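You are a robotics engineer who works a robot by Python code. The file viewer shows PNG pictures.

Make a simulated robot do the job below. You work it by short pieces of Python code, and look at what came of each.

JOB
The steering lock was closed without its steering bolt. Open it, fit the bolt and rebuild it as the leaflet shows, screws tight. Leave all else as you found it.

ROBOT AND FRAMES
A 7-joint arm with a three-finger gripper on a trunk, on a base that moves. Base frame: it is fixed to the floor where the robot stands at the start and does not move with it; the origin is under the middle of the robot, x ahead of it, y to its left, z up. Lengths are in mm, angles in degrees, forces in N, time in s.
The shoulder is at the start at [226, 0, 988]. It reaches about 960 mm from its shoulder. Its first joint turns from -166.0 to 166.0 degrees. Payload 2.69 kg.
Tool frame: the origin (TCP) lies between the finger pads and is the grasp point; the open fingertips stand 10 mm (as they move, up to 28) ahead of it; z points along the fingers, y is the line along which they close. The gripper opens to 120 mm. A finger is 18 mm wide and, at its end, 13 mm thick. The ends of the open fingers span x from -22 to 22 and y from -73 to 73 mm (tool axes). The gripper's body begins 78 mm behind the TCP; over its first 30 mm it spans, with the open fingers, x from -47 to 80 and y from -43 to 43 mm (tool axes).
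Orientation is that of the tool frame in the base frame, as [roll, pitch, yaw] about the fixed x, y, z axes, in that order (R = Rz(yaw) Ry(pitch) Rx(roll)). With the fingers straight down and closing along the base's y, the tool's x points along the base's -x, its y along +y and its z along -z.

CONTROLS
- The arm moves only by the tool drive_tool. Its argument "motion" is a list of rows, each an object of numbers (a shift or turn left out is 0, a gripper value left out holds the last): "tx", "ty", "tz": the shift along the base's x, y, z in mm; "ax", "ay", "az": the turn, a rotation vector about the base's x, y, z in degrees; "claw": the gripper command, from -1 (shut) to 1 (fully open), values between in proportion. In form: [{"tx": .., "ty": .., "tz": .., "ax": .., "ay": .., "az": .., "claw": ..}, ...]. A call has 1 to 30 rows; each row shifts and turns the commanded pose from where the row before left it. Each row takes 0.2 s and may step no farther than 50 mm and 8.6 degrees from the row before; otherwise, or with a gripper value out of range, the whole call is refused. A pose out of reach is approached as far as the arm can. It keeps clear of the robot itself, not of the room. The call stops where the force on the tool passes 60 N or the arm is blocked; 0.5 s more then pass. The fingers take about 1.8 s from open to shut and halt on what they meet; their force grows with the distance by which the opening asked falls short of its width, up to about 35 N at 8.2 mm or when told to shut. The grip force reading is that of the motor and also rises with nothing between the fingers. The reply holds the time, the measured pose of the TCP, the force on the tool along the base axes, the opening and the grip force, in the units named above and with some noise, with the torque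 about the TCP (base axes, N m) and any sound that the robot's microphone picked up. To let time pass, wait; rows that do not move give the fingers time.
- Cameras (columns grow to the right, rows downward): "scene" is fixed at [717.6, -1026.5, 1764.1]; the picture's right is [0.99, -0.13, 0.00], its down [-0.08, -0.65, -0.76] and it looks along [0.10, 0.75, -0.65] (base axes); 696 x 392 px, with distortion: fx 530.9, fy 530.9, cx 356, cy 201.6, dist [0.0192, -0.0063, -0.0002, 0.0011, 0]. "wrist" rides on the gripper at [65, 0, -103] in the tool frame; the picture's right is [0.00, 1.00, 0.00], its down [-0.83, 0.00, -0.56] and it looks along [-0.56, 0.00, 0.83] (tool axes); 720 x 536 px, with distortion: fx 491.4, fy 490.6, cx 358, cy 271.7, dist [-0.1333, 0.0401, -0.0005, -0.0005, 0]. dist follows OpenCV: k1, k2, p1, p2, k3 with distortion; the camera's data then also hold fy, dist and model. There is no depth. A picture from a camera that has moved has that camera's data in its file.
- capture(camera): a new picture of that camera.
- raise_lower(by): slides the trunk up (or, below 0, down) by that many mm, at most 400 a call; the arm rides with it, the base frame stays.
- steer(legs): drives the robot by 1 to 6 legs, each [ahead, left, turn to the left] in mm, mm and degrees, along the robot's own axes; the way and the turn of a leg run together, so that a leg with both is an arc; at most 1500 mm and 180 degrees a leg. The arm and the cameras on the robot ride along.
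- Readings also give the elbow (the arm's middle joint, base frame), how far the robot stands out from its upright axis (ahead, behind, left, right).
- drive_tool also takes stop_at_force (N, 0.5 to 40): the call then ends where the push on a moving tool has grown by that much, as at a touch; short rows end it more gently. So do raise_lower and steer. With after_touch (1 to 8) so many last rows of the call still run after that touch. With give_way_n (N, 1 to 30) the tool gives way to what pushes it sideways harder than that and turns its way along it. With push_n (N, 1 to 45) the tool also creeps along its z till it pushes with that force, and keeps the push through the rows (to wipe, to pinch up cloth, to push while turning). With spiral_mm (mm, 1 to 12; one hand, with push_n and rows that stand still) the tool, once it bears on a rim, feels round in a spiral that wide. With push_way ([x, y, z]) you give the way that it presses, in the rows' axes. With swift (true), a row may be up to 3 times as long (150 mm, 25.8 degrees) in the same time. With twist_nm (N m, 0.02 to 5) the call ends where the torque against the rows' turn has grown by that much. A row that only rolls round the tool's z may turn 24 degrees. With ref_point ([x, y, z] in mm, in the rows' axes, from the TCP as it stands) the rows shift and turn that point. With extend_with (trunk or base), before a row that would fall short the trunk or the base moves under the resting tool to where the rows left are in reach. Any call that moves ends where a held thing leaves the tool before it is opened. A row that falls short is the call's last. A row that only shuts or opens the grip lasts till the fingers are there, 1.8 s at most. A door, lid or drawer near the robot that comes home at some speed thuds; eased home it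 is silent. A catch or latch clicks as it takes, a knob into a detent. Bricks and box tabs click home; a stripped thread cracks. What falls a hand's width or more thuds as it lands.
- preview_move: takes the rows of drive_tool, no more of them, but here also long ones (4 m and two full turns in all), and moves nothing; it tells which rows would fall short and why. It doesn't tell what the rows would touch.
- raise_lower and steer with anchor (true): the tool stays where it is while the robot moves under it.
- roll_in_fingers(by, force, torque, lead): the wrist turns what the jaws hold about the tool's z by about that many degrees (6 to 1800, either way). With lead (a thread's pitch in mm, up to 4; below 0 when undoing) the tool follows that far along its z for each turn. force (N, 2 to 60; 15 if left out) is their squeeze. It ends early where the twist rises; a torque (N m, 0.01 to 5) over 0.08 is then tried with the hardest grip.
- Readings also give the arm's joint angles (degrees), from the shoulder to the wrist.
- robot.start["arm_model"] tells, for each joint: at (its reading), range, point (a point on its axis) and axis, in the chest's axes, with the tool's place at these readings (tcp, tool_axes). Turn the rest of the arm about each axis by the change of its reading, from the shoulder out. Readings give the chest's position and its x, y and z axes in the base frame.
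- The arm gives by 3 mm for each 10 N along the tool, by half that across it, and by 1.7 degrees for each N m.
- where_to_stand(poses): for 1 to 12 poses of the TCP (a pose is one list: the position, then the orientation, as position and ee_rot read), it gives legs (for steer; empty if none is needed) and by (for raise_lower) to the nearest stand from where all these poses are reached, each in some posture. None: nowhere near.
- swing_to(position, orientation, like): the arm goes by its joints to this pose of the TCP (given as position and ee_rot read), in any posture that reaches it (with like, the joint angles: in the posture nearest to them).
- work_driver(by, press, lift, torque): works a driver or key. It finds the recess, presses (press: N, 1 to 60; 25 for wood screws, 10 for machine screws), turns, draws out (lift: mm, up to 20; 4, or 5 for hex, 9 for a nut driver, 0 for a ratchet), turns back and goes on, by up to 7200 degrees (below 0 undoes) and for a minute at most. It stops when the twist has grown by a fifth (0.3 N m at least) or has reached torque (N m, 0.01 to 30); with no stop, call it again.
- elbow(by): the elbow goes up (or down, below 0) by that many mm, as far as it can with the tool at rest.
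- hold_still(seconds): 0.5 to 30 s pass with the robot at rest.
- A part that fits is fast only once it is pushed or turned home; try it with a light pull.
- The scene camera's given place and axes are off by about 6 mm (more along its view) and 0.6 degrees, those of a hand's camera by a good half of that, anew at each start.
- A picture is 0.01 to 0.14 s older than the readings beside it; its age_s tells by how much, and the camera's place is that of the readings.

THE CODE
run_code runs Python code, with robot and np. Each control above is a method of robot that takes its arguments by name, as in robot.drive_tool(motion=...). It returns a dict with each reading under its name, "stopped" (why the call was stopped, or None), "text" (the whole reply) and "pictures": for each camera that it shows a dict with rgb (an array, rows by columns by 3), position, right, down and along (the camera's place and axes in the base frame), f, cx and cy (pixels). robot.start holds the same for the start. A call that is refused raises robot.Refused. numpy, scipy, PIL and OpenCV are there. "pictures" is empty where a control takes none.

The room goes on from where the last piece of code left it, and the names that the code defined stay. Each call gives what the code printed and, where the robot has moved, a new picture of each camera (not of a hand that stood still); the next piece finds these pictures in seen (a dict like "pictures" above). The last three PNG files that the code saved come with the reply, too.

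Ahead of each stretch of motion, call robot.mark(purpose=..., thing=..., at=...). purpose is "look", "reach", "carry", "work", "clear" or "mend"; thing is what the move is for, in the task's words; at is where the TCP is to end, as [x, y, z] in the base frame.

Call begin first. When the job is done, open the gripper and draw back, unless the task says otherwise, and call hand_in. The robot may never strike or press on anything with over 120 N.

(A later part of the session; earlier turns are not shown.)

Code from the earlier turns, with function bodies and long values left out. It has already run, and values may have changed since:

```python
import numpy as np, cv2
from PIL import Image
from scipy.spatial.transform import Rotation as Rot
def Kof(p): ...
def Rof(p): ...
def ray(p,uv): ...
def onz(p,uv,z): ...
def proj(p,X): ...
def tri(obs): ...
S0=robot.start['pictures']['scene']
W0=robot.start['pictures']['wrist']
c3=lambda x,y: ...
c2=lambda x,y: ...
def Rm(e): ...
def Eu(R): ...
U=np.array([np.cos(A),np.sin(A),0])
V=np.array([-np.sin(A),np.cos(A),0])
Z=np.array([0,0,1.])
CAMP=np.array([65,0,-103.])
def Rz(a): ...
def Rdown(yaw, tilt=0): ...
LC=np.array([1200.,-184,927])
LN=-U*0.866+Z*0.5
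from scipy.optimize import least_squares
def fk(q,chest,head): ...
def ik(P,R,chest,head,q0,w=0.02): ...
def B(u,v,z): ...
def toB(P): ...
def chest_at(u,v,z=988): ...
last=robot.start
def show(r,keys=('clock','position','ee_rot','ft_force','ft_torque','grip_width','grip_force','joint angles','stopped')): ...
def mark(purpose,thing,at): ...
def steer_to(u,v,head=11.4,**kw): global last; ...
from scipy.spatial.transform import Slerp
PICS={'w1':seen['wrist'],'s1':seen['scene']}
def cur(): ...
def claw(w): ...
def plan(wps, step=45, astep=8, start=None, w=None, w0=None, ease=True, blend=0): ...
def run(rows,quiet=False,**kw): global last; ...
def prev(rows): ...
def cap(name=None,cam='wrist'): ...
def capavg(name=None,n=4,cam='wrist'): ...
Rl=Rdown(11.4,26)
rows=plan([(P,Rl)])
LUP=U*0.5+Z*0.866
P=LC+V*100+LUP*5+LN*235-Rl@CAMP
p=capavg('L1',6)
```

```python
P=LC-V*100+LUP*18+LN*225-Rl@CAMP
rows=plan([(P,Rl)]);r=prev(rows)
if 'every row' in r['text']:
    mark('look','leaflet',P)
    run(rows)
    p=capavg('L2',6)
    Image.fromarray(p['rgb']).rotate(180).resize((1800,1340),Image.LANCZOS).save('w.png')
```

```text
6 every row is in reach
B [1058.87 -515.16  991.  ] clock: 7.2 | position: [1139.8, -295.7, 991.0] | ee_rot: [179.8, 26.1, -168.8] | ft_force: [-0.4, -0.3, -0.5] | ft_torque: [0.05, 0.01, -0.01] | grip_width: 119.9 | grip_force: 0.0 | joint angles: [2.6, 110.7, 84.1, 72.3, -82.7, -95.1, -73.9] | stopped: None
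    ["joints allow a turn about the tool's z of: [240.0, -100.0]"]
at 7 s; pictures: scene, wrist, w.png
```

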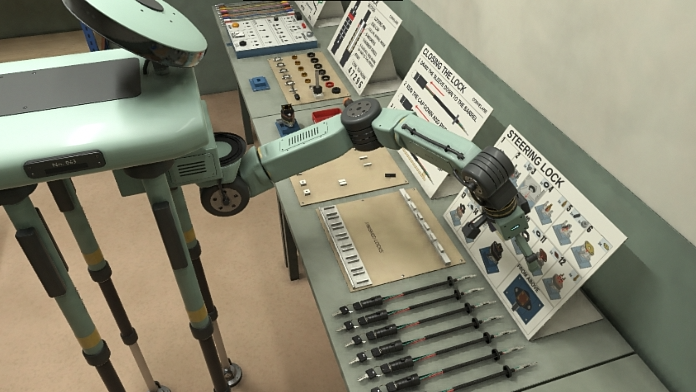

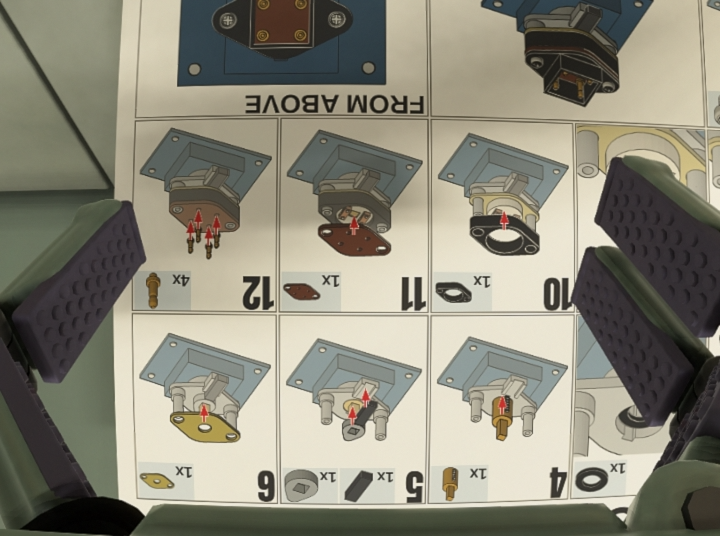

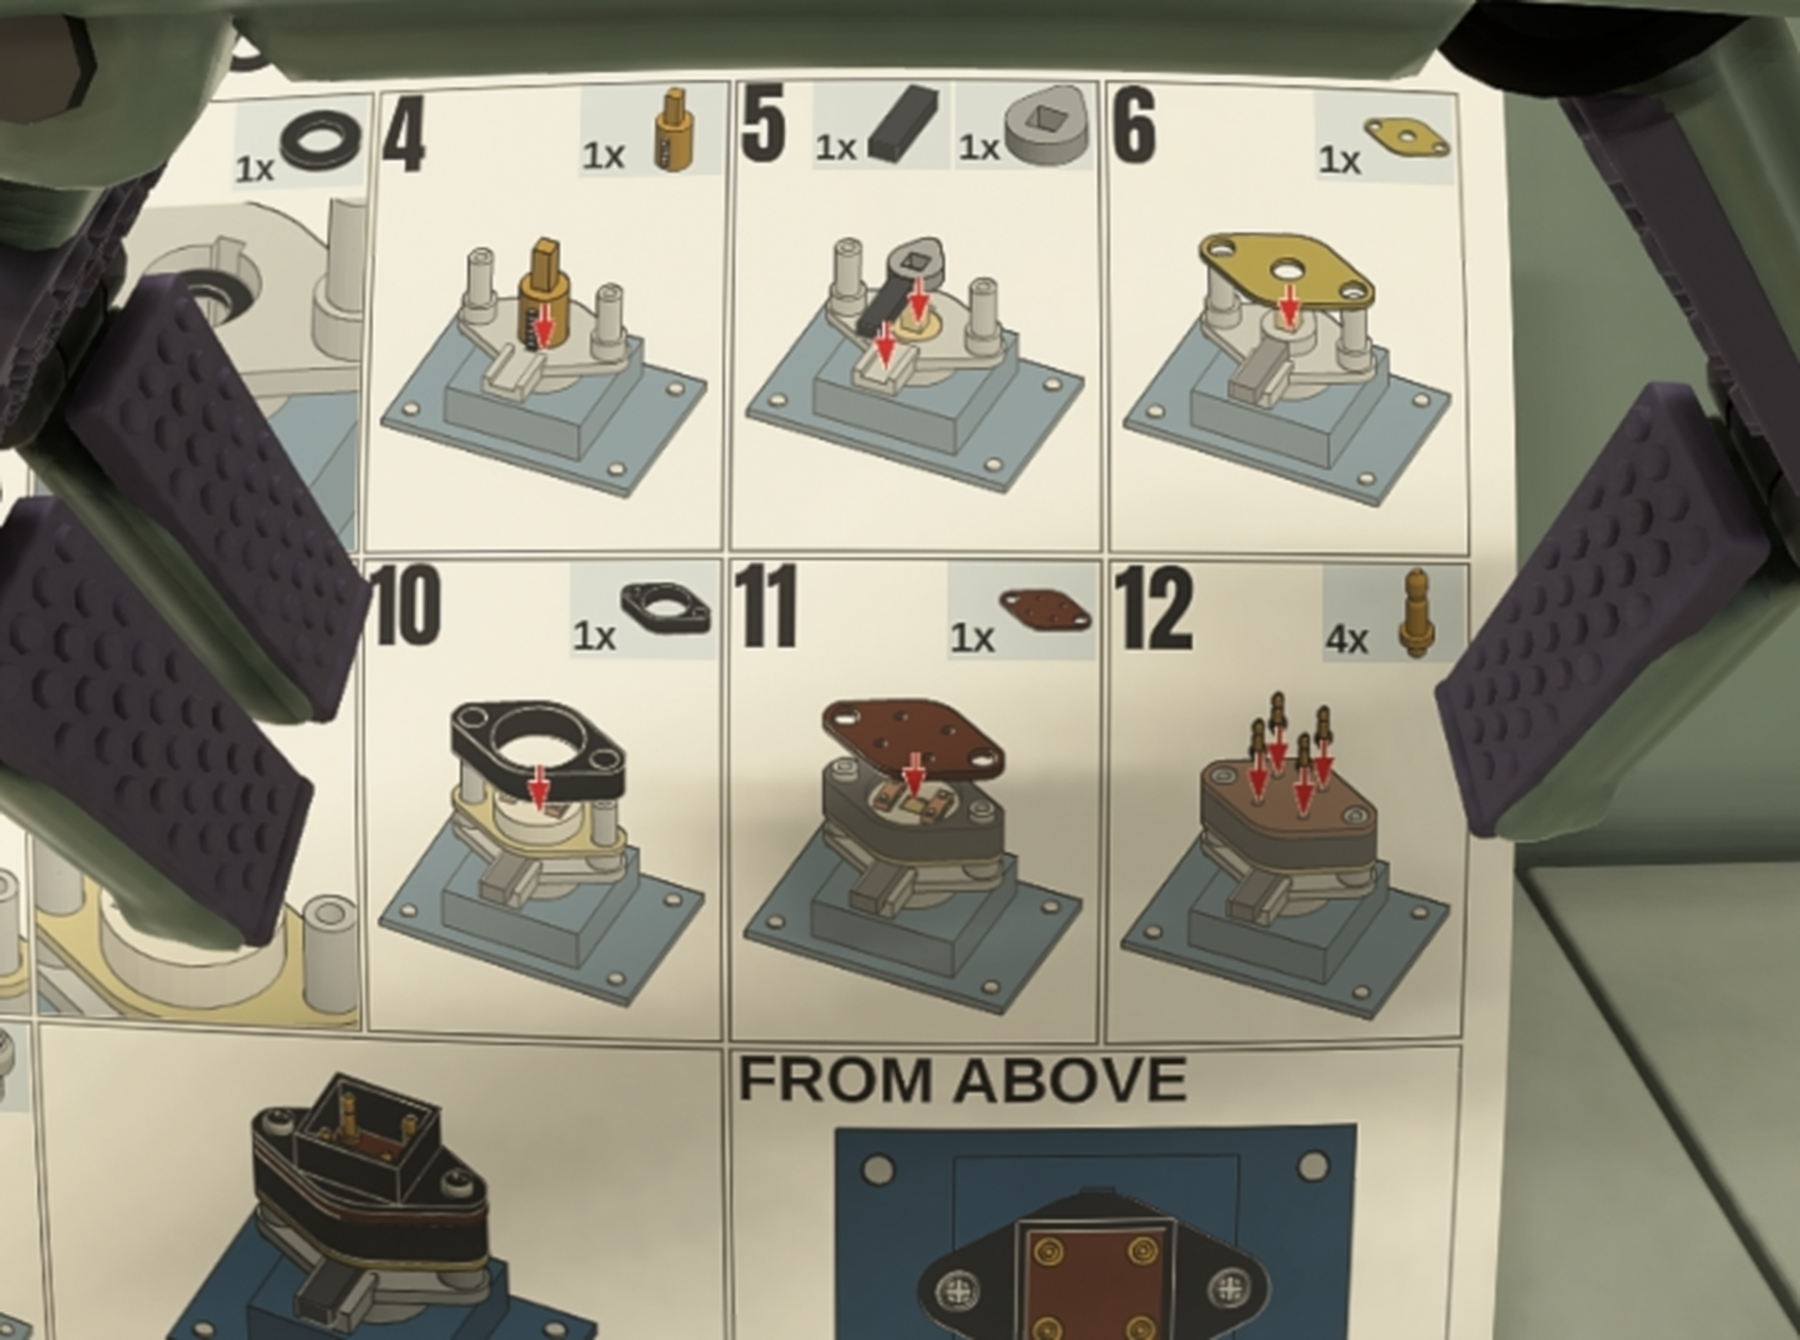

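```python
def crop(p,box,s=6,rot=False,name='w.png',gamma=1):
    im=Image.fromarray(p['rgb'] if gamma==1 else (255*(p['rgb']/255.)**gamma).astype(np.uint8))
    if rot: im=im.rotate(180)
    im=im.crop(box).resize(((box[2]-box[0])*s,(box[3]-box[1])*s),Image.BICUBIC)
    if name: im.save(name)
    return im
crop(PICS['L2'],(292,28,592,218),6,True,'a.png')
crop(PICS['L1'],(460,385,660,536),8,True,'b.png',0.7)
crop(PICS['s1'],(460,235,560,335),12,False,'c.png',0.7)
```

```text
at 7 s; pictures: a.png, b.png, c.png
```

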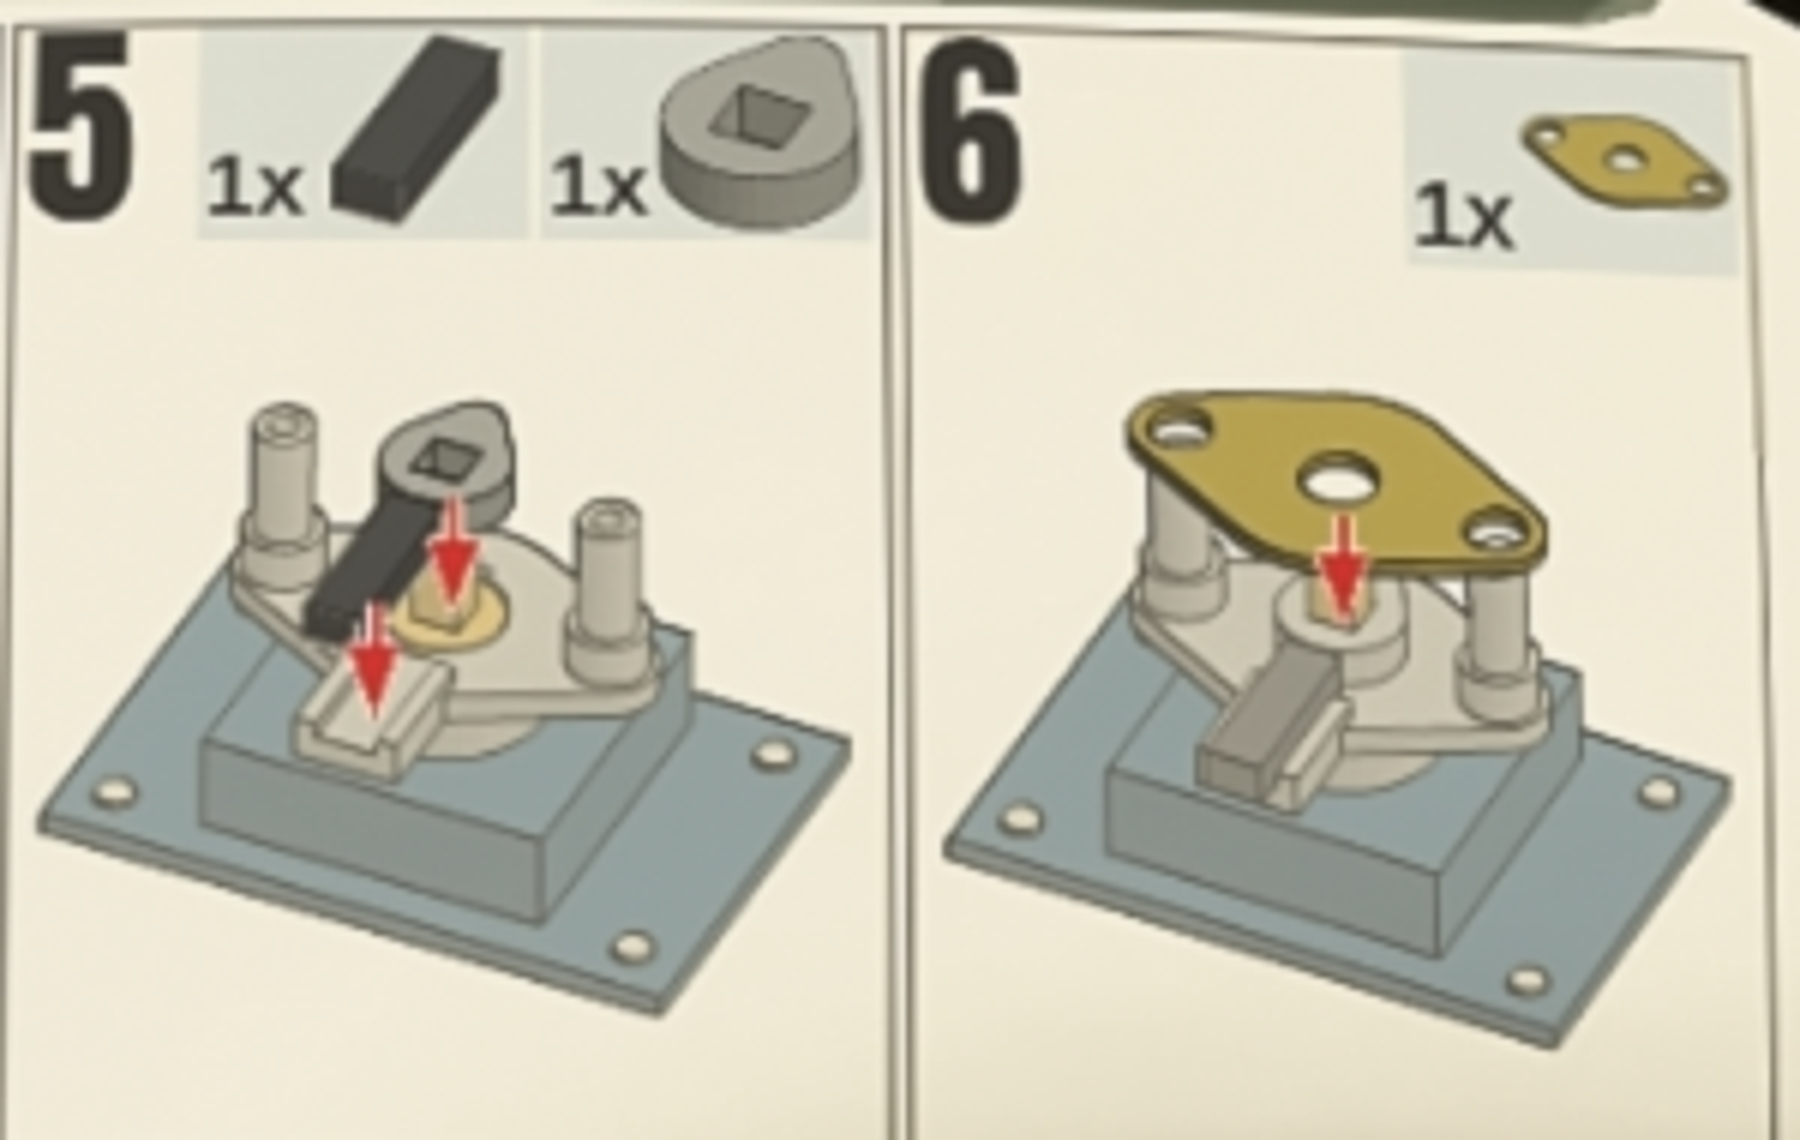

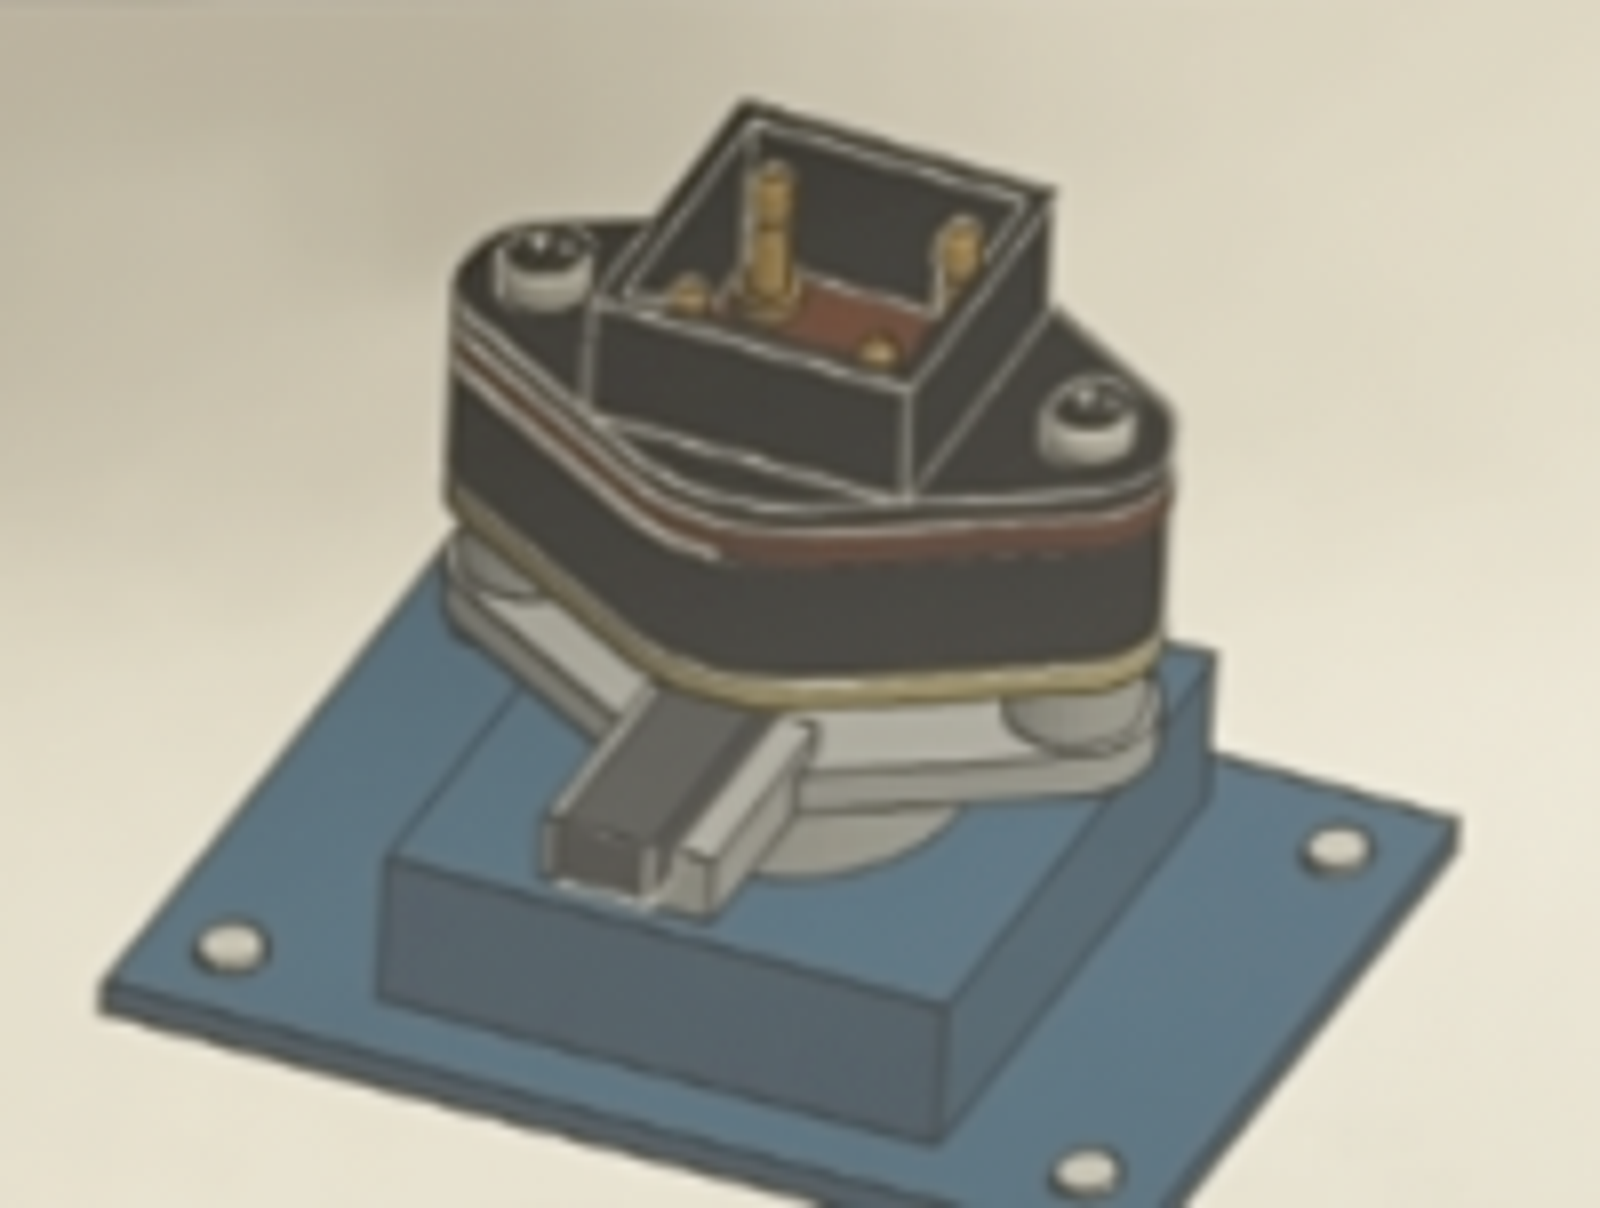

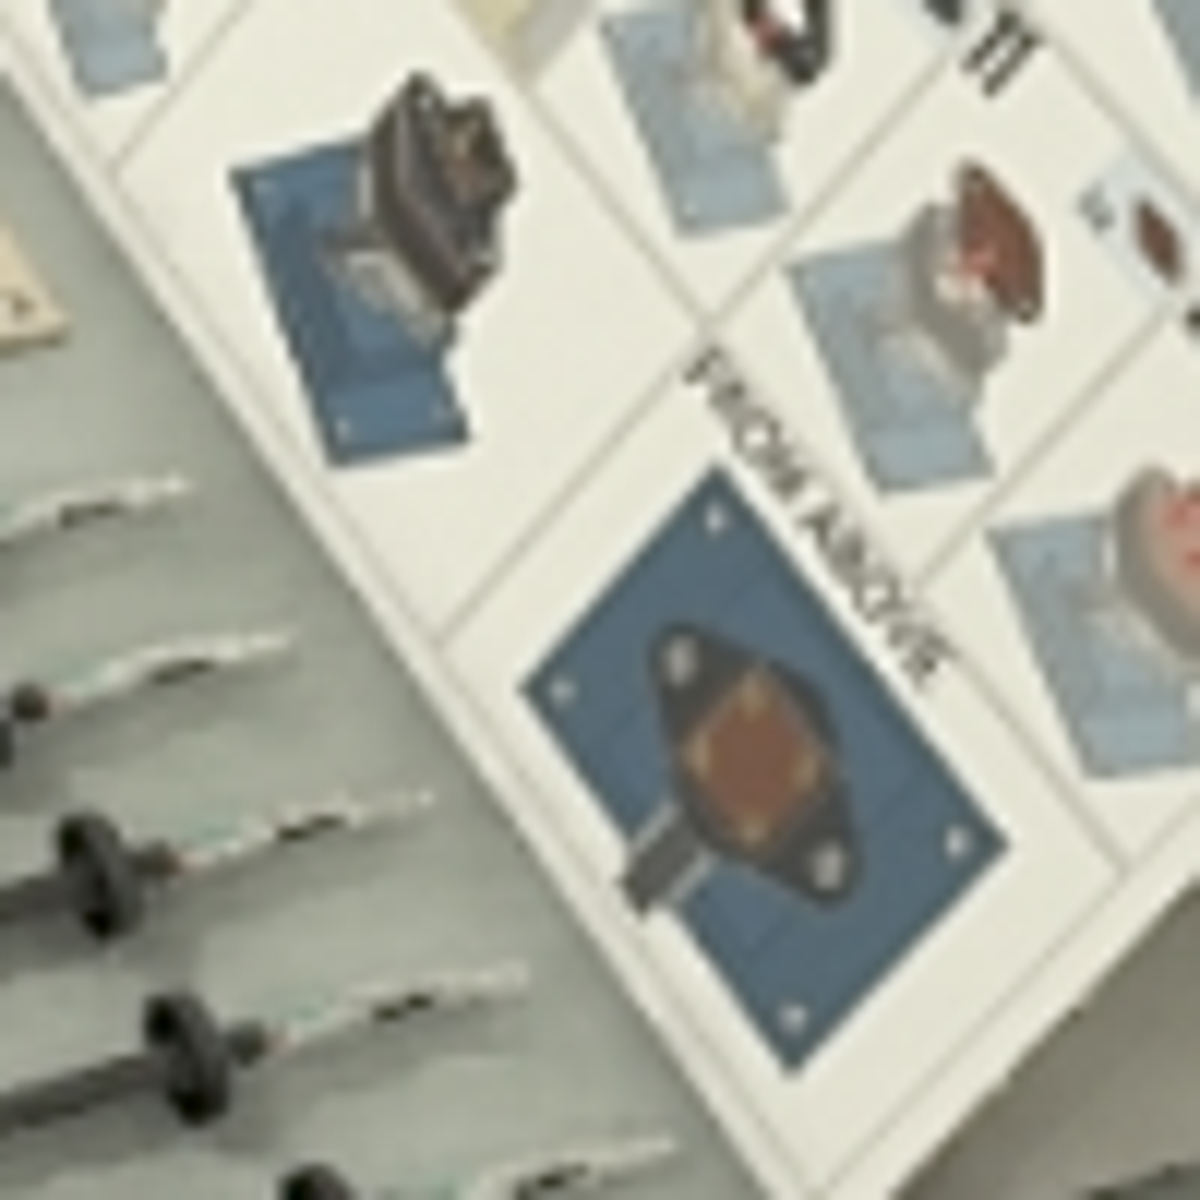

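```python
W1=PICS['w1']
for n,a,b in [('scr1',c3(362,776),(509.5,136)),('scr2',c3(510,1140),(80,137)),('scr3',c3(1008,657),(451,452)),('scr4',c3(1230,990),(179,449.5))]:
    X,e=tri([(S0,a),(W1,b)]);print(n,toB(X),e)
for n,a,b in [('scr1',(471,397),(509.5,136)),('scr2',(185,432),(80,137)),('h1',(443,421),(463,173)),('h6',(229,447),(139,175))]:
    X,e=tri([(W0,a),(W1,b)]);print('ww',n,toB(X),e)
for n,uv,z in [('junction',c3(160,550),797),('junction2',c3(1180,355),797),('nfix',c3(207,320),800),('nboard',c3(425,460),800),('nboard2',c3(845,392),800),('trayc',c3(645,682),797),('trayc2',c3(838,655),797)]:
    print(n,toB(onz(S0,uv,z)))
for n,uv,z in [('edge',(350,39),797),('tip',(468,450),808),('neck',(572,444),808),('bolt',(208,432),803)]:
    print(n,toB(onz(W1,uv,z)))
crop(W1,(450,400,700,490),7,False,'a.png',0.7)
crop(W1,(150,280,450,470),5,False,'b.png')
```

```text
scr1 [715.71 230.2  797.19] [0.11, 0.11]
scr2 [715.69 -38.37 799.67] [0.62, 0.62]
scr3 [1024.92  228.17  799.32] [1.95, 1.95]
scr4 [1026.75  -38.24  799.18] [1.66, 1.66]
ww scr1 [713.55 228.05 804.37] [0.14, 0.14]
ww scr2 [713.66 -36.41 803.83] [0.52, 0.52]
ww h1 [736.74 201.4  807.53] [0.09, 0.09]
ww h6 [738.53  -1.46 806.73] [0.21, 0.21]
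junction [663.67 449.41 797.  ]
junction2 [1208.95  470.02  797.  ]
nfix [728.27 666.06 800.  ]
nboard [805.22 486.87 800.  ]
nboard2 [1027.56  484.49  800.  ]
trayc [857.03 262.75 797.  ]
trayc2 [949.24 255.67 797.  ]
edge [661.13 131.69 797.  ]
tip [1013.17  242.54  808.  ]
neck [1008.07  343.42  808.  ]
bolt [995.22  -1.81 803.  ]
at 7 s; pictures: a.png, b.png
```

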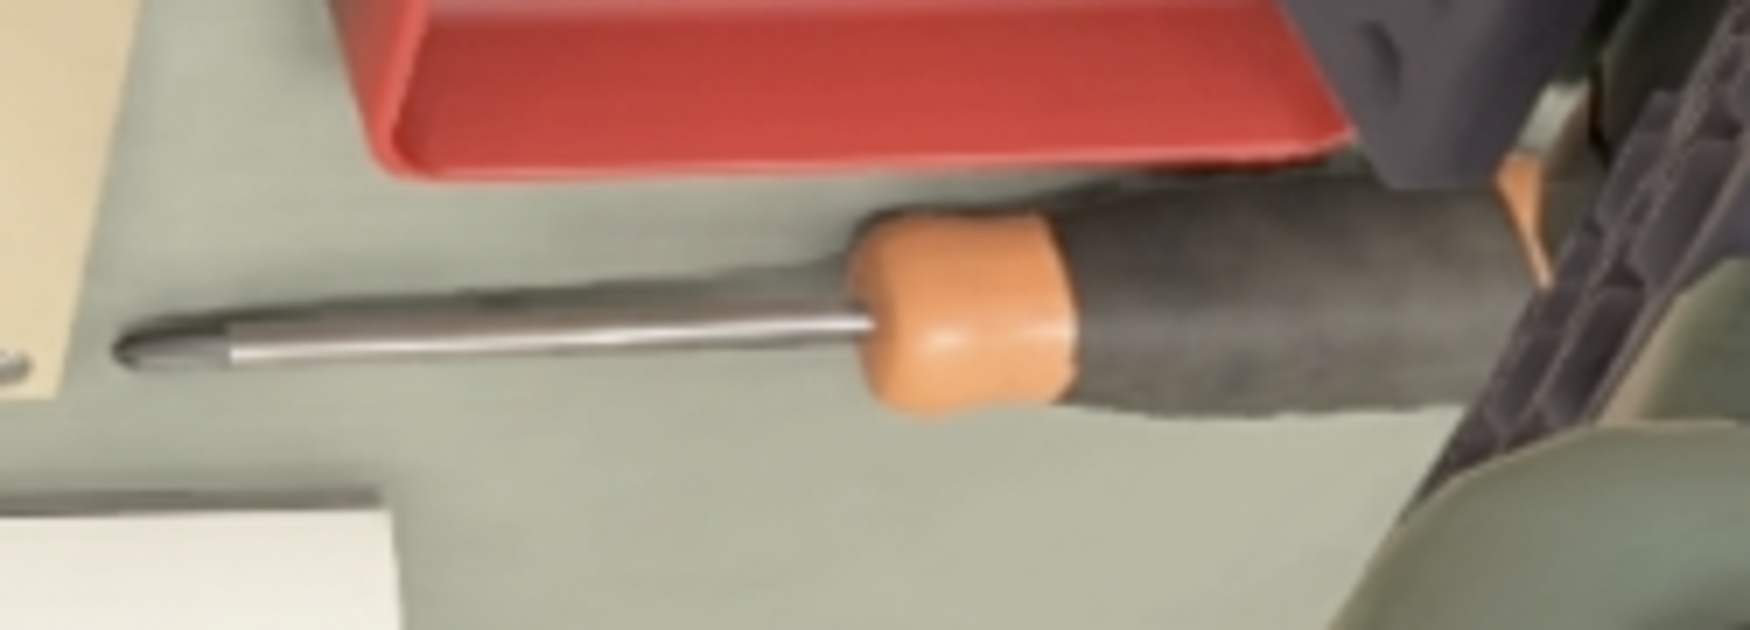

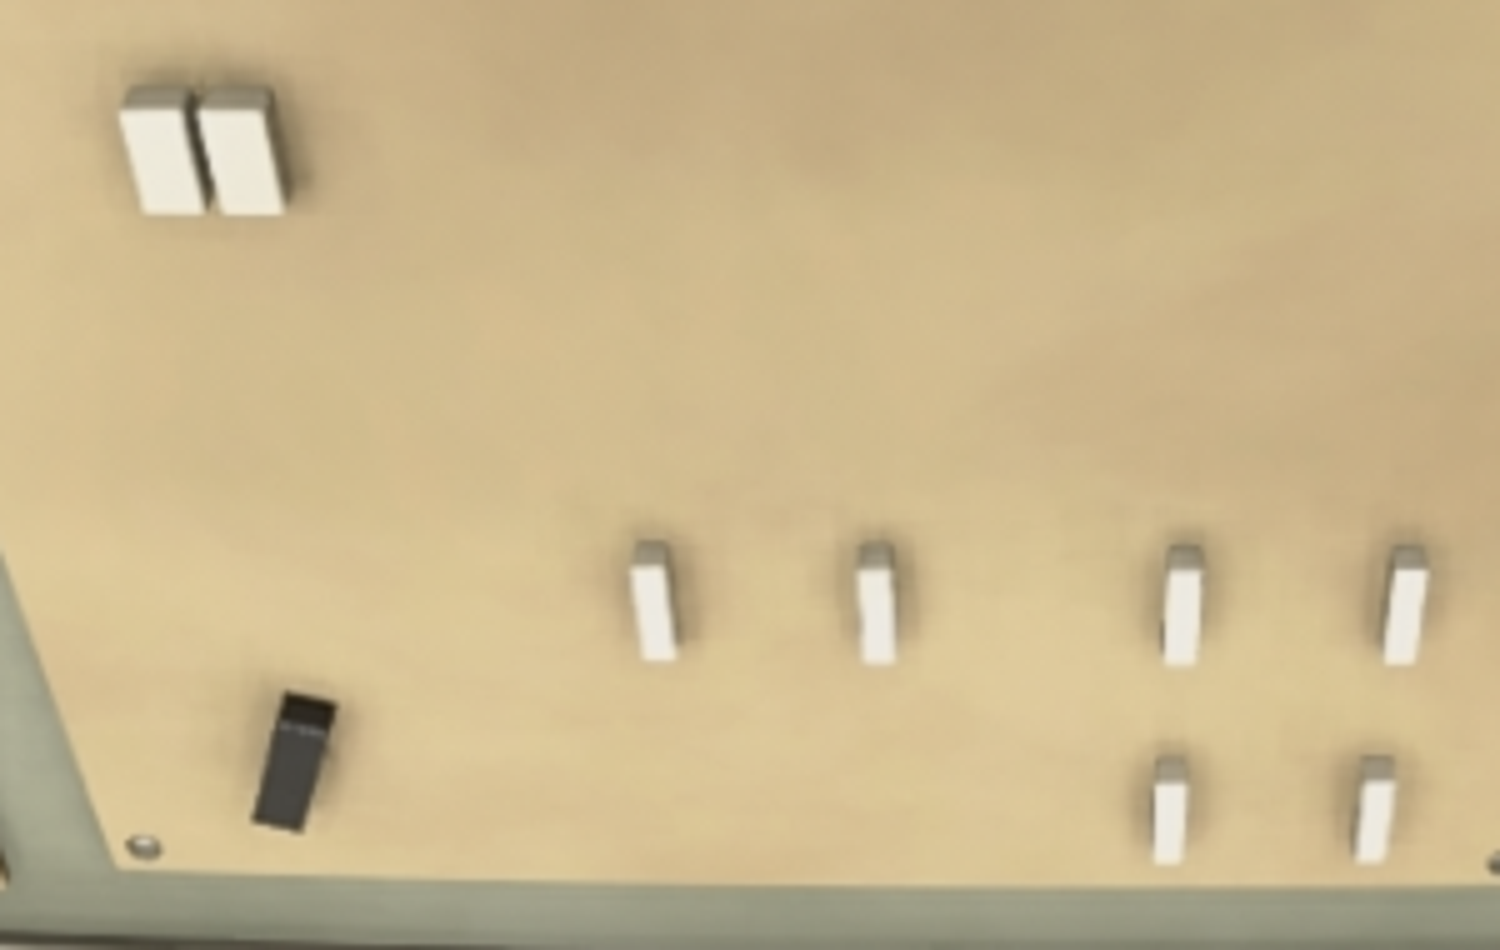

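```python
mark('reach','screwdriver',B(1004,-255,991))
steer_to(235,130)
```

```text
B [1001.47 -258.96  991.1 ] clock: 9.8 | position: [1032.9, -55.9, 991.1] | ee_rot: [180.0, 26.3, -169.3] | ft_force: [-0.1, -0.7, 0.3] | ft_torque: [0.0, 0.0, 0.02] | grip_width: 119.9 | grip_force: 0.0 | joint angles: [2.5, 110.7, 84.0, 72.6, -82.6, -94.9, -73.9] | stopped: None
[206.1, 174.5, 10.9] [328.5, 198.9, 989.8]
at 10 s; pictures: scene, wrist
```

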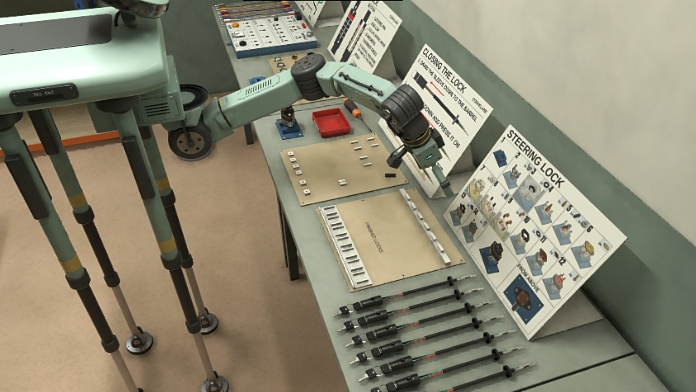

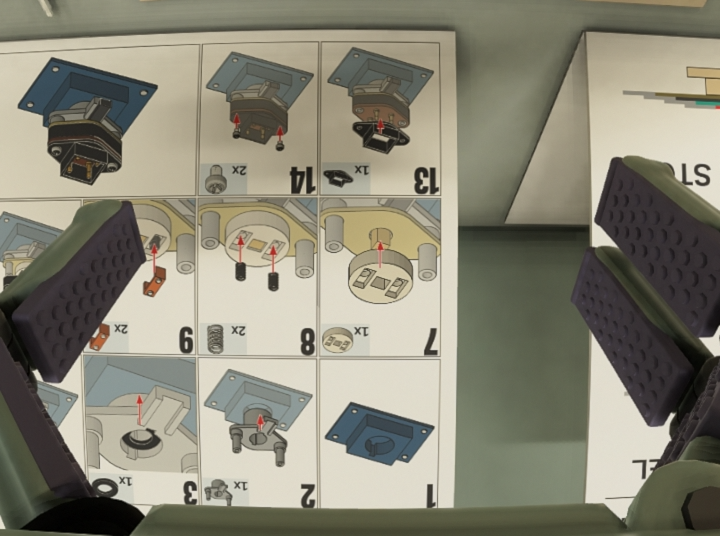

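```python
Y0=11.4
def RB(yaw=0,tilt=0): return Rdown(Y0+yaw,tilt)
P1=B(940,70,945);P2=B(1003,395,915)
mark('reach','screwdriver',P2)
run(plan([(P1,RB(-30))],w=80))
capavg('w2',3)
run(plan([(P2,RB(-90))],w=52))
capavg('w3',4)
Image.fromarray(PICS['w2']['rgb']).resize((1440,1072),Image.BICUBIC).save('a.png')
Image.fromarray(PICS['w3']['rgb']).resize((1440,1072),Image.BICUBIC).save('b.png')
```

```text
B [940.37  69.4  944.3 ] clock: 12.1 | position: [908.1, 253.9, 944.3] | ee_rot: [-179.9, 0.0, 161.5] | ft_force: [-0.3, -0.3, 0.6] | ft_torque: [-0.01, -0.02, -0.01] | grip_width: 80.2 | grip_force: 0.1 | joint angles: [-45.6, 105.8, 74.9, 99.5, -108.5, -101.6, -28.4] | stopped: None
    ["joints allow a turn about the tool's z of: [200.0, -150.0]"]
B [1002.27  396.11  913.9 ] clock: 14.4 | position: [904.2, 586.4, 913.9] | ee_rot: [180.0, -0.1, 101.4] | ft_force: [-0.5, -0.4, -0.5] | ft_torque: [0.05, -0.01, 0.04] | grip_width: 51.9 | grip_force: 0.0 | joint angles: [-63.1, 101.0, 80.2, 72.0, -97.5, -102.6, 79.1] | stopped: None
    ["joints allow a turn about the tool's z of: [90.0, -260.0]"]
at 14 s; pictures: scene, wrist, a.png, b.png
```

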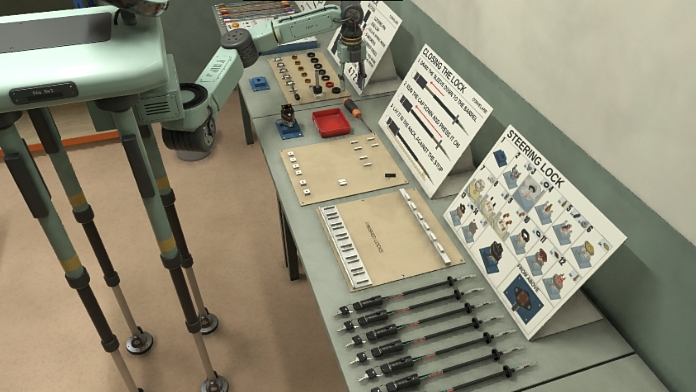

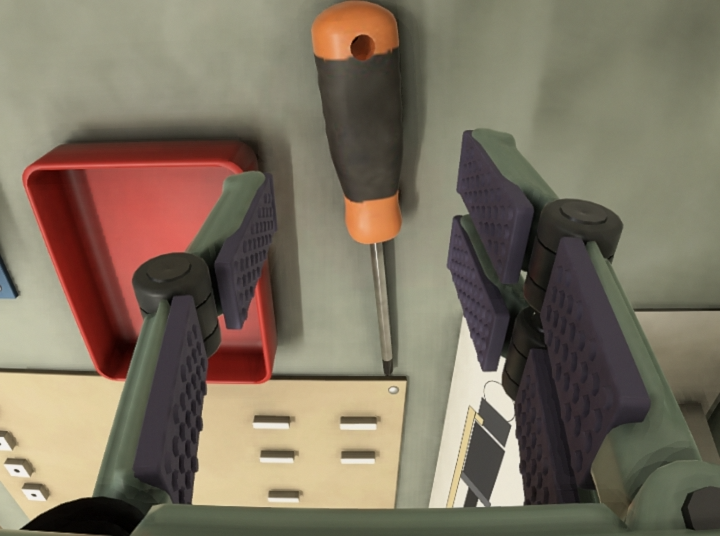

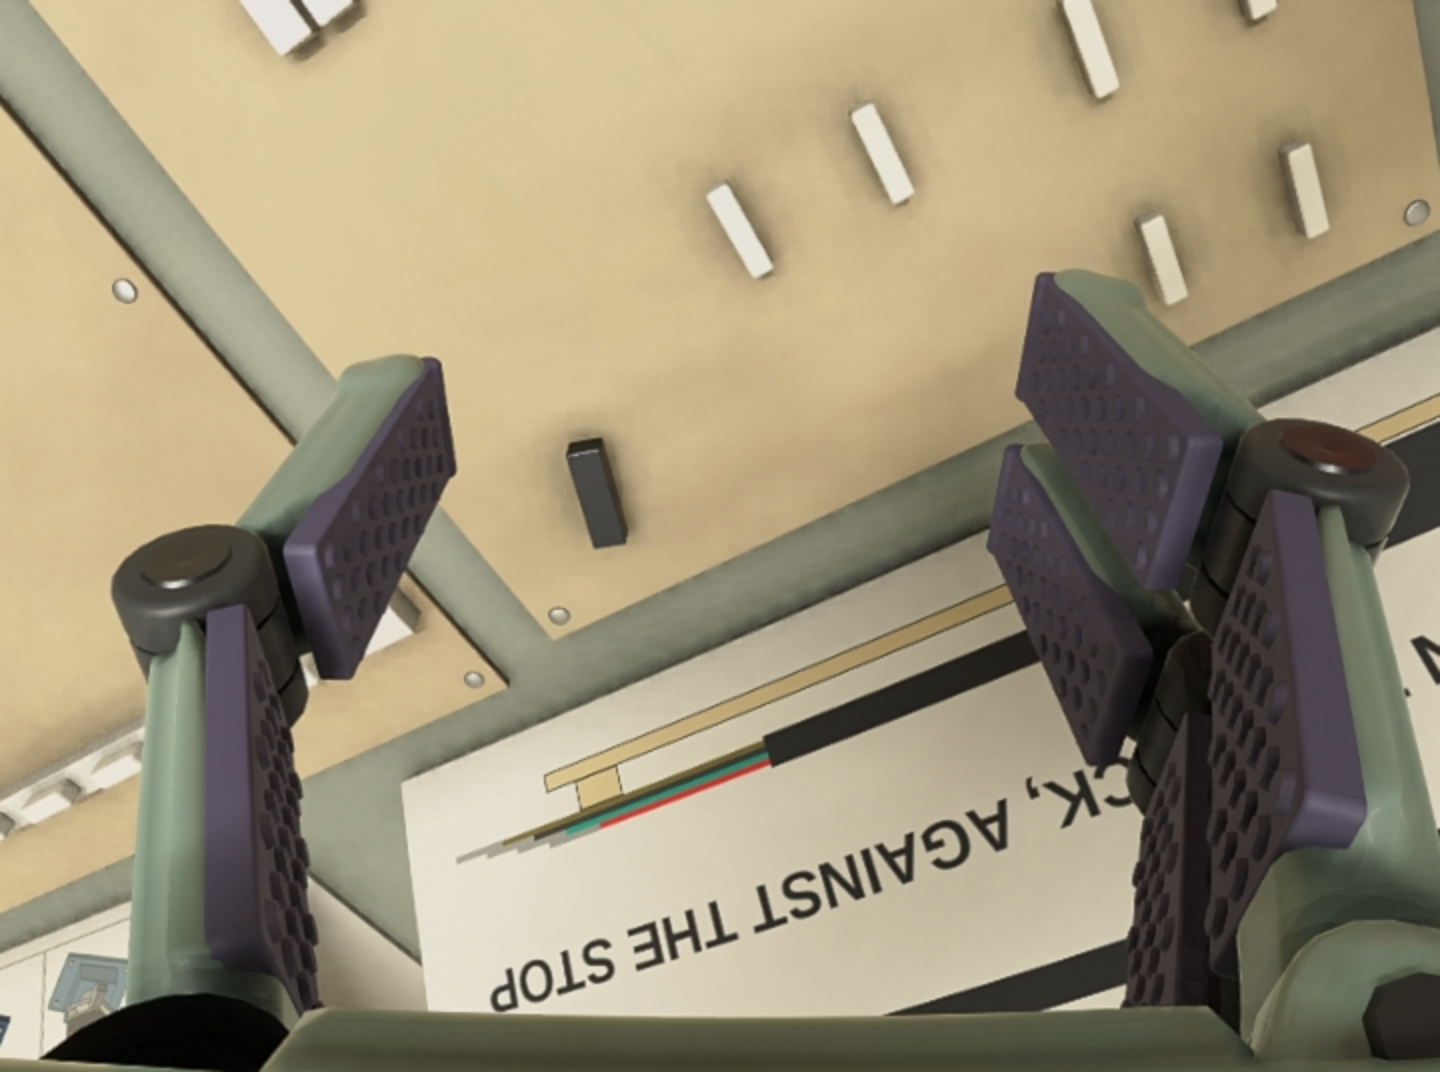

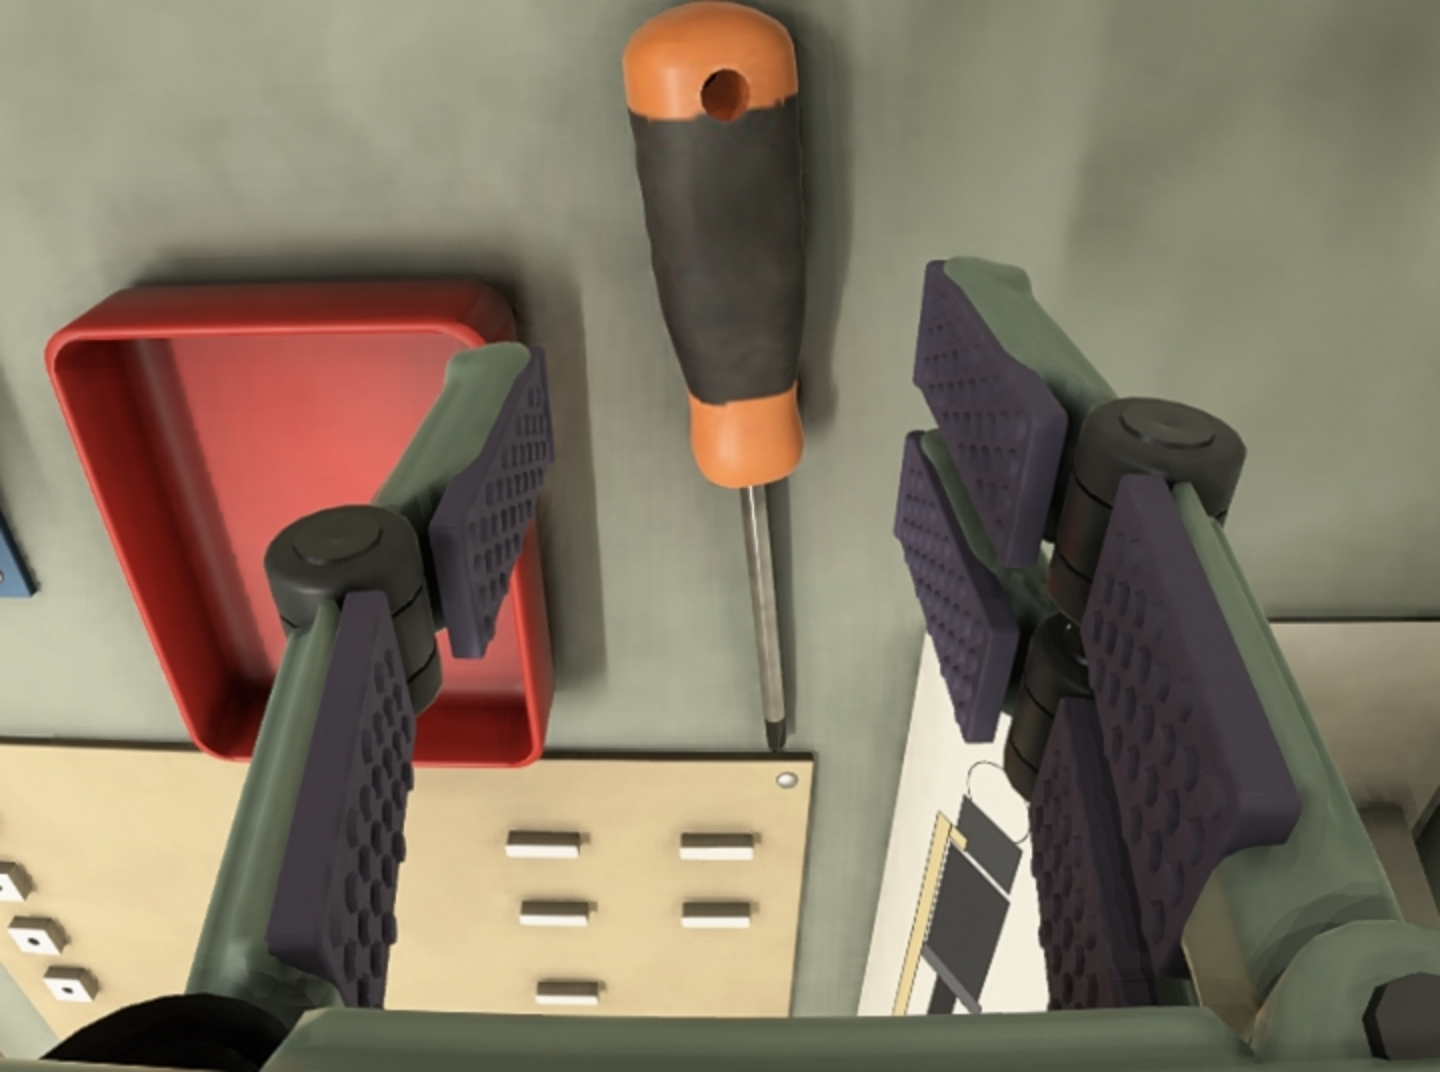

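```python
def blob(p,uv,r=14,mode='white',thr=None):
    im=p['rgb'].astype(float);x,y=int(round(uv[0])),int(round(uv[1]))
    x0,y0=max(0,x-r),max(0,y-r);c=im[y0:y+r+1,x0:x+r+1]
    g=c[...,2] if mode=='white' else -c.mean(2)
    S=6;g=cv2.resize(g,None,fx=S,fy=S,interpolation=cv2.INTER_CUBIC)
    sx,sy=int((uv[0]-x0+.5)*S),int((uv[1]-y0+.5)*S)
    v=g[max(0,sy-4):sy+5,max(0,sx-4):sx+5].mean()
    t=(v+np.median(g))/2 if thr is None else v-thr
    n,lab=cv2.connectedComponents((g>t).astype(np.uint8));m=lab==lab[sy,sx]
    ys,xs=np.nonzero(m);return np.array([(xs.mean()+.5)/S-.5+x0,(ys.mean()+.5)/S-.5+y0]),m.sum()/S/S
PICS['w0']=W0
OBS={ # name: {pic: uv}
 'r1':{'w1':(431,403),'w2':(629,2),'w3':(271,425)},
 'r2':{'w1':(387,403),'w2':(546,22),'w3':(277,459)},
 'r3':{'w1':(325.5,403),'w2':(441,76),'w3':(284,499)},
 'r4':{'w1':(280.7,402),'w2':(370,115)},
 'r5':{'w1':(424.5,444),'w2':(654,96),'w3':(358,426)},
 'r6':{'w1':(383.7,444),'w2':(582,130),'w3':(358,460)},
}
del OBS['r1']['w2'];del OBS['r2']['w2']
for n,d in OBS.items():
    for k in d:
        uv,a=blob(PICS[k],d[k],30,'white',28);print(n,k,d[k],uv,round(a));d[k]=uv
for n,d in {'h1':{'w0':(443,421),'w1':(463,173)},'h2':{'w0':(404.5,427),'w1':(408,172.5),'w3':(17,470)},'h3':{'w0':(366.5,431.5),'w1':(352,172),'w3':(34,494)},'h4':{'w0':(330.5,436),'w1':(296,172)},'h5':{'w0':(274,442.5),'w1':(209.5,173.5)},'h6':{'w0':(229,448),'w1':(139,175)}}.items():
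    for k in d:
        uv,a=blob(PICS[k],d[k],6,'dark');print(n,k,d[k],uv,round(a));d[k]=uv
    OBS[n]=d
OBS['s3']={'w1':(451,452),'w2':(708,106),'w3':(393,389.5)}
OBS['s4']={'w1':(178.3,449),'w2':(279,307.3)}
for n,d in OBS.items():
    X,e=tri([(PICS[k],uv) for k,uv in d.items()]);print(n,toB(X),e)
```

```text
r1 w1 (431, 403) [430.55 402.83] 103
r1 w3 (271, 425) [270.38 425.4 ] 166
r2 w1 (387, 403) [386.04 403.09] 106
r2 w3 (277, 459) [276.06 459.95] 127
r3 w1 (325.5, 403) [324.91 402.97] 98
r3 w2 (441, 76) [440.9   76.22] 566
r3 w3 (284, 499) [282.77 499.73] 101
r4 w1 (280.7, 402) [280.17 402.3 ] 102
r4 w2 (370, 115) [369.27 114.96] 518
r5 w1 (424.5, 444) [424.56 443.76] 78
r5 w2 (654, 96) [654.    95.06] 494
r5 w3 (358, 426) [357.97 426.43] 178
r6 w1 (383.7, 444) [383.43 444.04] 80
r6 w2 (582, 130) [581.85 129.35] 469
r6 w3 (358, 460) [357.44 460.84] 131
h1 w0 (443, 421) [442.14 421.84] 12
h1 w1 (463, 173) [462.85 172.93] 40
h2 w0 (404.5, 427) [404.21 427.05] 11
h2 w1 (408, 172.5) [407.69 172.17] 41
h2 w3 (17, 470) [ 16.36 470.3 ] 13
h3 w0 (366.5, 431.5) [366.81 431.71] 10
h3 w1 (352, 172) [351.99 171.64] 41
h3 w3 (34, 494) [ 33.46 494.68] 11
h4 w0 (330.5, 436) [329.85 436.27] 11
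h4 w1 (296, 172) [296.14 171.56] 41
h5 w0 (274, 442.5) [274.16 444.13] 81
h5 w1 (209.5, 173.5) [209.23 173.85] 57
h6 w0 (229, 448) [227.92 450.01] 24
h6 w1 (139, 175) [138.52 174.82] 55
r1 [945.14 199.82 808.71] [0.39, 0.39]
r2 [945.19 161.67 808.83] [0.4, 0.4]
r3 [945.05 110.85 809.47] [1.22, 1.4, 0.79]
r4 [944.82  72.7  808.75] [1.2, 1.2]
r5 [1002.33  201.11  809.48] [1.49, 1.51, 0.89]
r6 [1002.23  162.98  809.42] [1.4, 1.48, 0.86]
h1 [736.   200.72 809.03] [0.32, 0.32]
h2 [740.75 160.79 812.85] [8.06, 8.27, 15.85]
h3 [741.22 127.24 812.07] [7.4, 8.2, 15.18]
h4 [736.08  98.41 808.97] [0.41, 0.41]
h5 [736.95  44.9  810.06] [0.11, 0.11]
h6 [736.25   0.05 811.82] [0.4, 0.4]
s3 [1024.42  229.4   803.16] [1.4, 1.34, 0.62]
s4 [1025.68  -36.93  800.93] [0.84, 0.84]
at 14 s; pictures: none, as the robot has not moved
```

```python
OBS['h4']['w3']=OBS['h3']['w3'];OBS['h3']['w3']=OBS['h2'].pop('w3');del OBS['h5']['w0'],OBS['h6']['w0']
HE=np.zeros(6)
def fixp(p,he=None,d=None):
    he=HE if he is None else he
    if d is not None: he=he+d
    q=dict(p);R=Rof(p);q['position']=np.array(p['position'])+R@he[:3]
    R=R@Rot.from_rotvec(np.radians(he[3:])).as_matrix();q['right'],q['down'],q['along']=R.T;return q
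def bundle(extra=None,sp=0.25,sa=0.05,spx=0.35):
    global HE,PTS,DP
    names=[n for n in OBS if len(OBS[n])>1];pk=sorted({k for n in names for k in OBS[n]})
    X0=np.array([tri([(fixp(PICS[k]),uv) for k,uv in OBS[n].items()])[0] for n in names])
    def f(x):
        he=x[:6];D=x[6:6+6*len(pk)].reshape(-1,6);X=x[6+6*len(pk):].reshape(-1,3)
        r=[he[:3]/2.5,he[3:]/0.3,(D[:,:3]/sp).ravel(),(D[:,3:]/sa).ravel()]
        for j,k in enumerate(pk):
            idx=[i for i,n in enumerate(names) if k in OBS[n]]
            r.append(((proj(fixp(PICS[k],he,D[j]),X[idx])-np.array([OBS[names[i]][k] for i in idx]))/spx).ravel())
        if extra: r.append(np.atleast_1d(extra(he,dict(zip(names,X)))))
        return np.concatenate(r)
    s=least_squares(f,np.r_[HE,np.zeros(6*len(pk)),X0.ravel()],loss='soft_l1',f_scale=2)
    HE=s.x[:6];PTS=dict(zip(names,s.x[6+6*len(pk):].reshape(-1,3)));DP=dict(zip(pk,s.x[6:6+6*len(pk)].reshape(-1,6)))
    C=np.linalg.inv(s.jac.T@s.jac);print('HE',HE,'sd',np.sqrt(np.diag(C))[:6],'rms',np.sqrt(np.mean(s.fun**2)),'max',np.abs(s.fun).max())
bundle()
for n in PTS: print(n,toB(PTS[n]))
print(DP)
# camera in tool frame
def camtool(p=None):
    q=dict(PICS['w3'] if p is None else p);q['position']=CAMP.copy();q['right'],q['down'],q['along']=CAMN.T;return fixp(q)
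P,R=cur();p=PICS['w3'];print(R.T@(p['position']-P),R.T@Rof(p))
a=np.arctan2(0.5559,0.8312);CAMN=np.array([[0,1,0],[-np.cos(a),0,-np.sin(a)],[-np.sin(a),0,np.cos(a)]]).T
def onplane(p,uv,k,val):
    o,d=ray(p,uv);return o+d*(val-o[k])/d[k]
for w,pts in [(120,[(133,202),(146,260),(52,383)]),(80,[(220,182),(228,236)]),(52,[(272,176),(277,230),(243,328)])]:
    print(w,[onplane(camtool(),uv,1,-w/2) for uv in pts])
for w,pts in [(120,[(612,157),(594,219),(585,248),(571,299)]),(80,[(519,137),(508,197),(503,224),(493,273)]),(52,[(464,131),(457,190),(453,217),(447,266)])]:
    print(w,[onplane(camtool(),uv,1,w/2) for uv in pts])
```

```text
HE [-1.86  1.3   0.87 -0.21  0.19 -0.16] sd [0.75 1.55 2.17 0.09 0.15 0.12] rms 0.3097748037482157 max 1.1114917807253732
r1 [945.36 199.54 811.46]
r2 [945.51 161.57 811.59]
r3 [945.67 109.77 811.73]
r4 [945.72  71.81 811.59]
r5 [1002.41  199.86  811.56]
r6 [1002.38  161.87  811.6 ]
h1 [738.07 199.92 810.53]
h2 [738.09 165.91 810.78]
h3 [738.05 132.01 810.92]
h4 [738.2   97.99 810.96]
s3 [1024.4   228.06  805.21]
s4 [1025.33  -35.95  805.22]
{'w0': array([ 0.03,  0.06,  0.  , -0.02,  0.01, -0.01]), 'w1': array([ 0.02, -0.01, -0.07, -0.01, -0.  ,  0.01]), 'w2': array([-0.05,  0.03,  0.02, -0.  , -0.  , -0.02]), 'w3': array([-0.01, -0.07,  0.06,  0.03,  0.  ,  0.01])}
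[  64.78   -0.64 -103.19] [[ 0.01 -0.83 -0.56]
 [ 1.    0.01  0.  ]
 [ 0.   -0.56  0.83]]
120 [array([  8.9 , -60.  ,  10.09]), array([ -8.22, -60.  ,   8.79]), array([ -4.12, -60.  , -41.24])]
80 [array([  8.48, -40.  ,  23.24]), array([ -8.71, -40.  ,  22.84])]
52 [array([  8.31, -26.  ,  27.61]), array([ -9.25, -26.  ,  27.43]), array([ -4.71, -26.  , -23.54])]
120 [array([23.03, 60.  ,  7.  ]), array([ 5.86, 60.  ,  7.29]), array([-3.16, 60.  ,  7.57]), array([-19.92,  60.  ,   6.86])]
80 [array([23.34, 40.  , 18.93]), array([ 6.04, 40.  , 19.34]), array([-2.5 , 40.  , 19.44]), array([-19.96,  40.  ,  20.22])]
52 [array([23.79, 26.  , 21.41]), array([ 6.9 , 26.  , 21.62]), array([-2.07, 26.  , 22.61]), array([-19.  ,  26.  ,  22.58])]
at 14 s; pictures: none, as the robot has not moved
```

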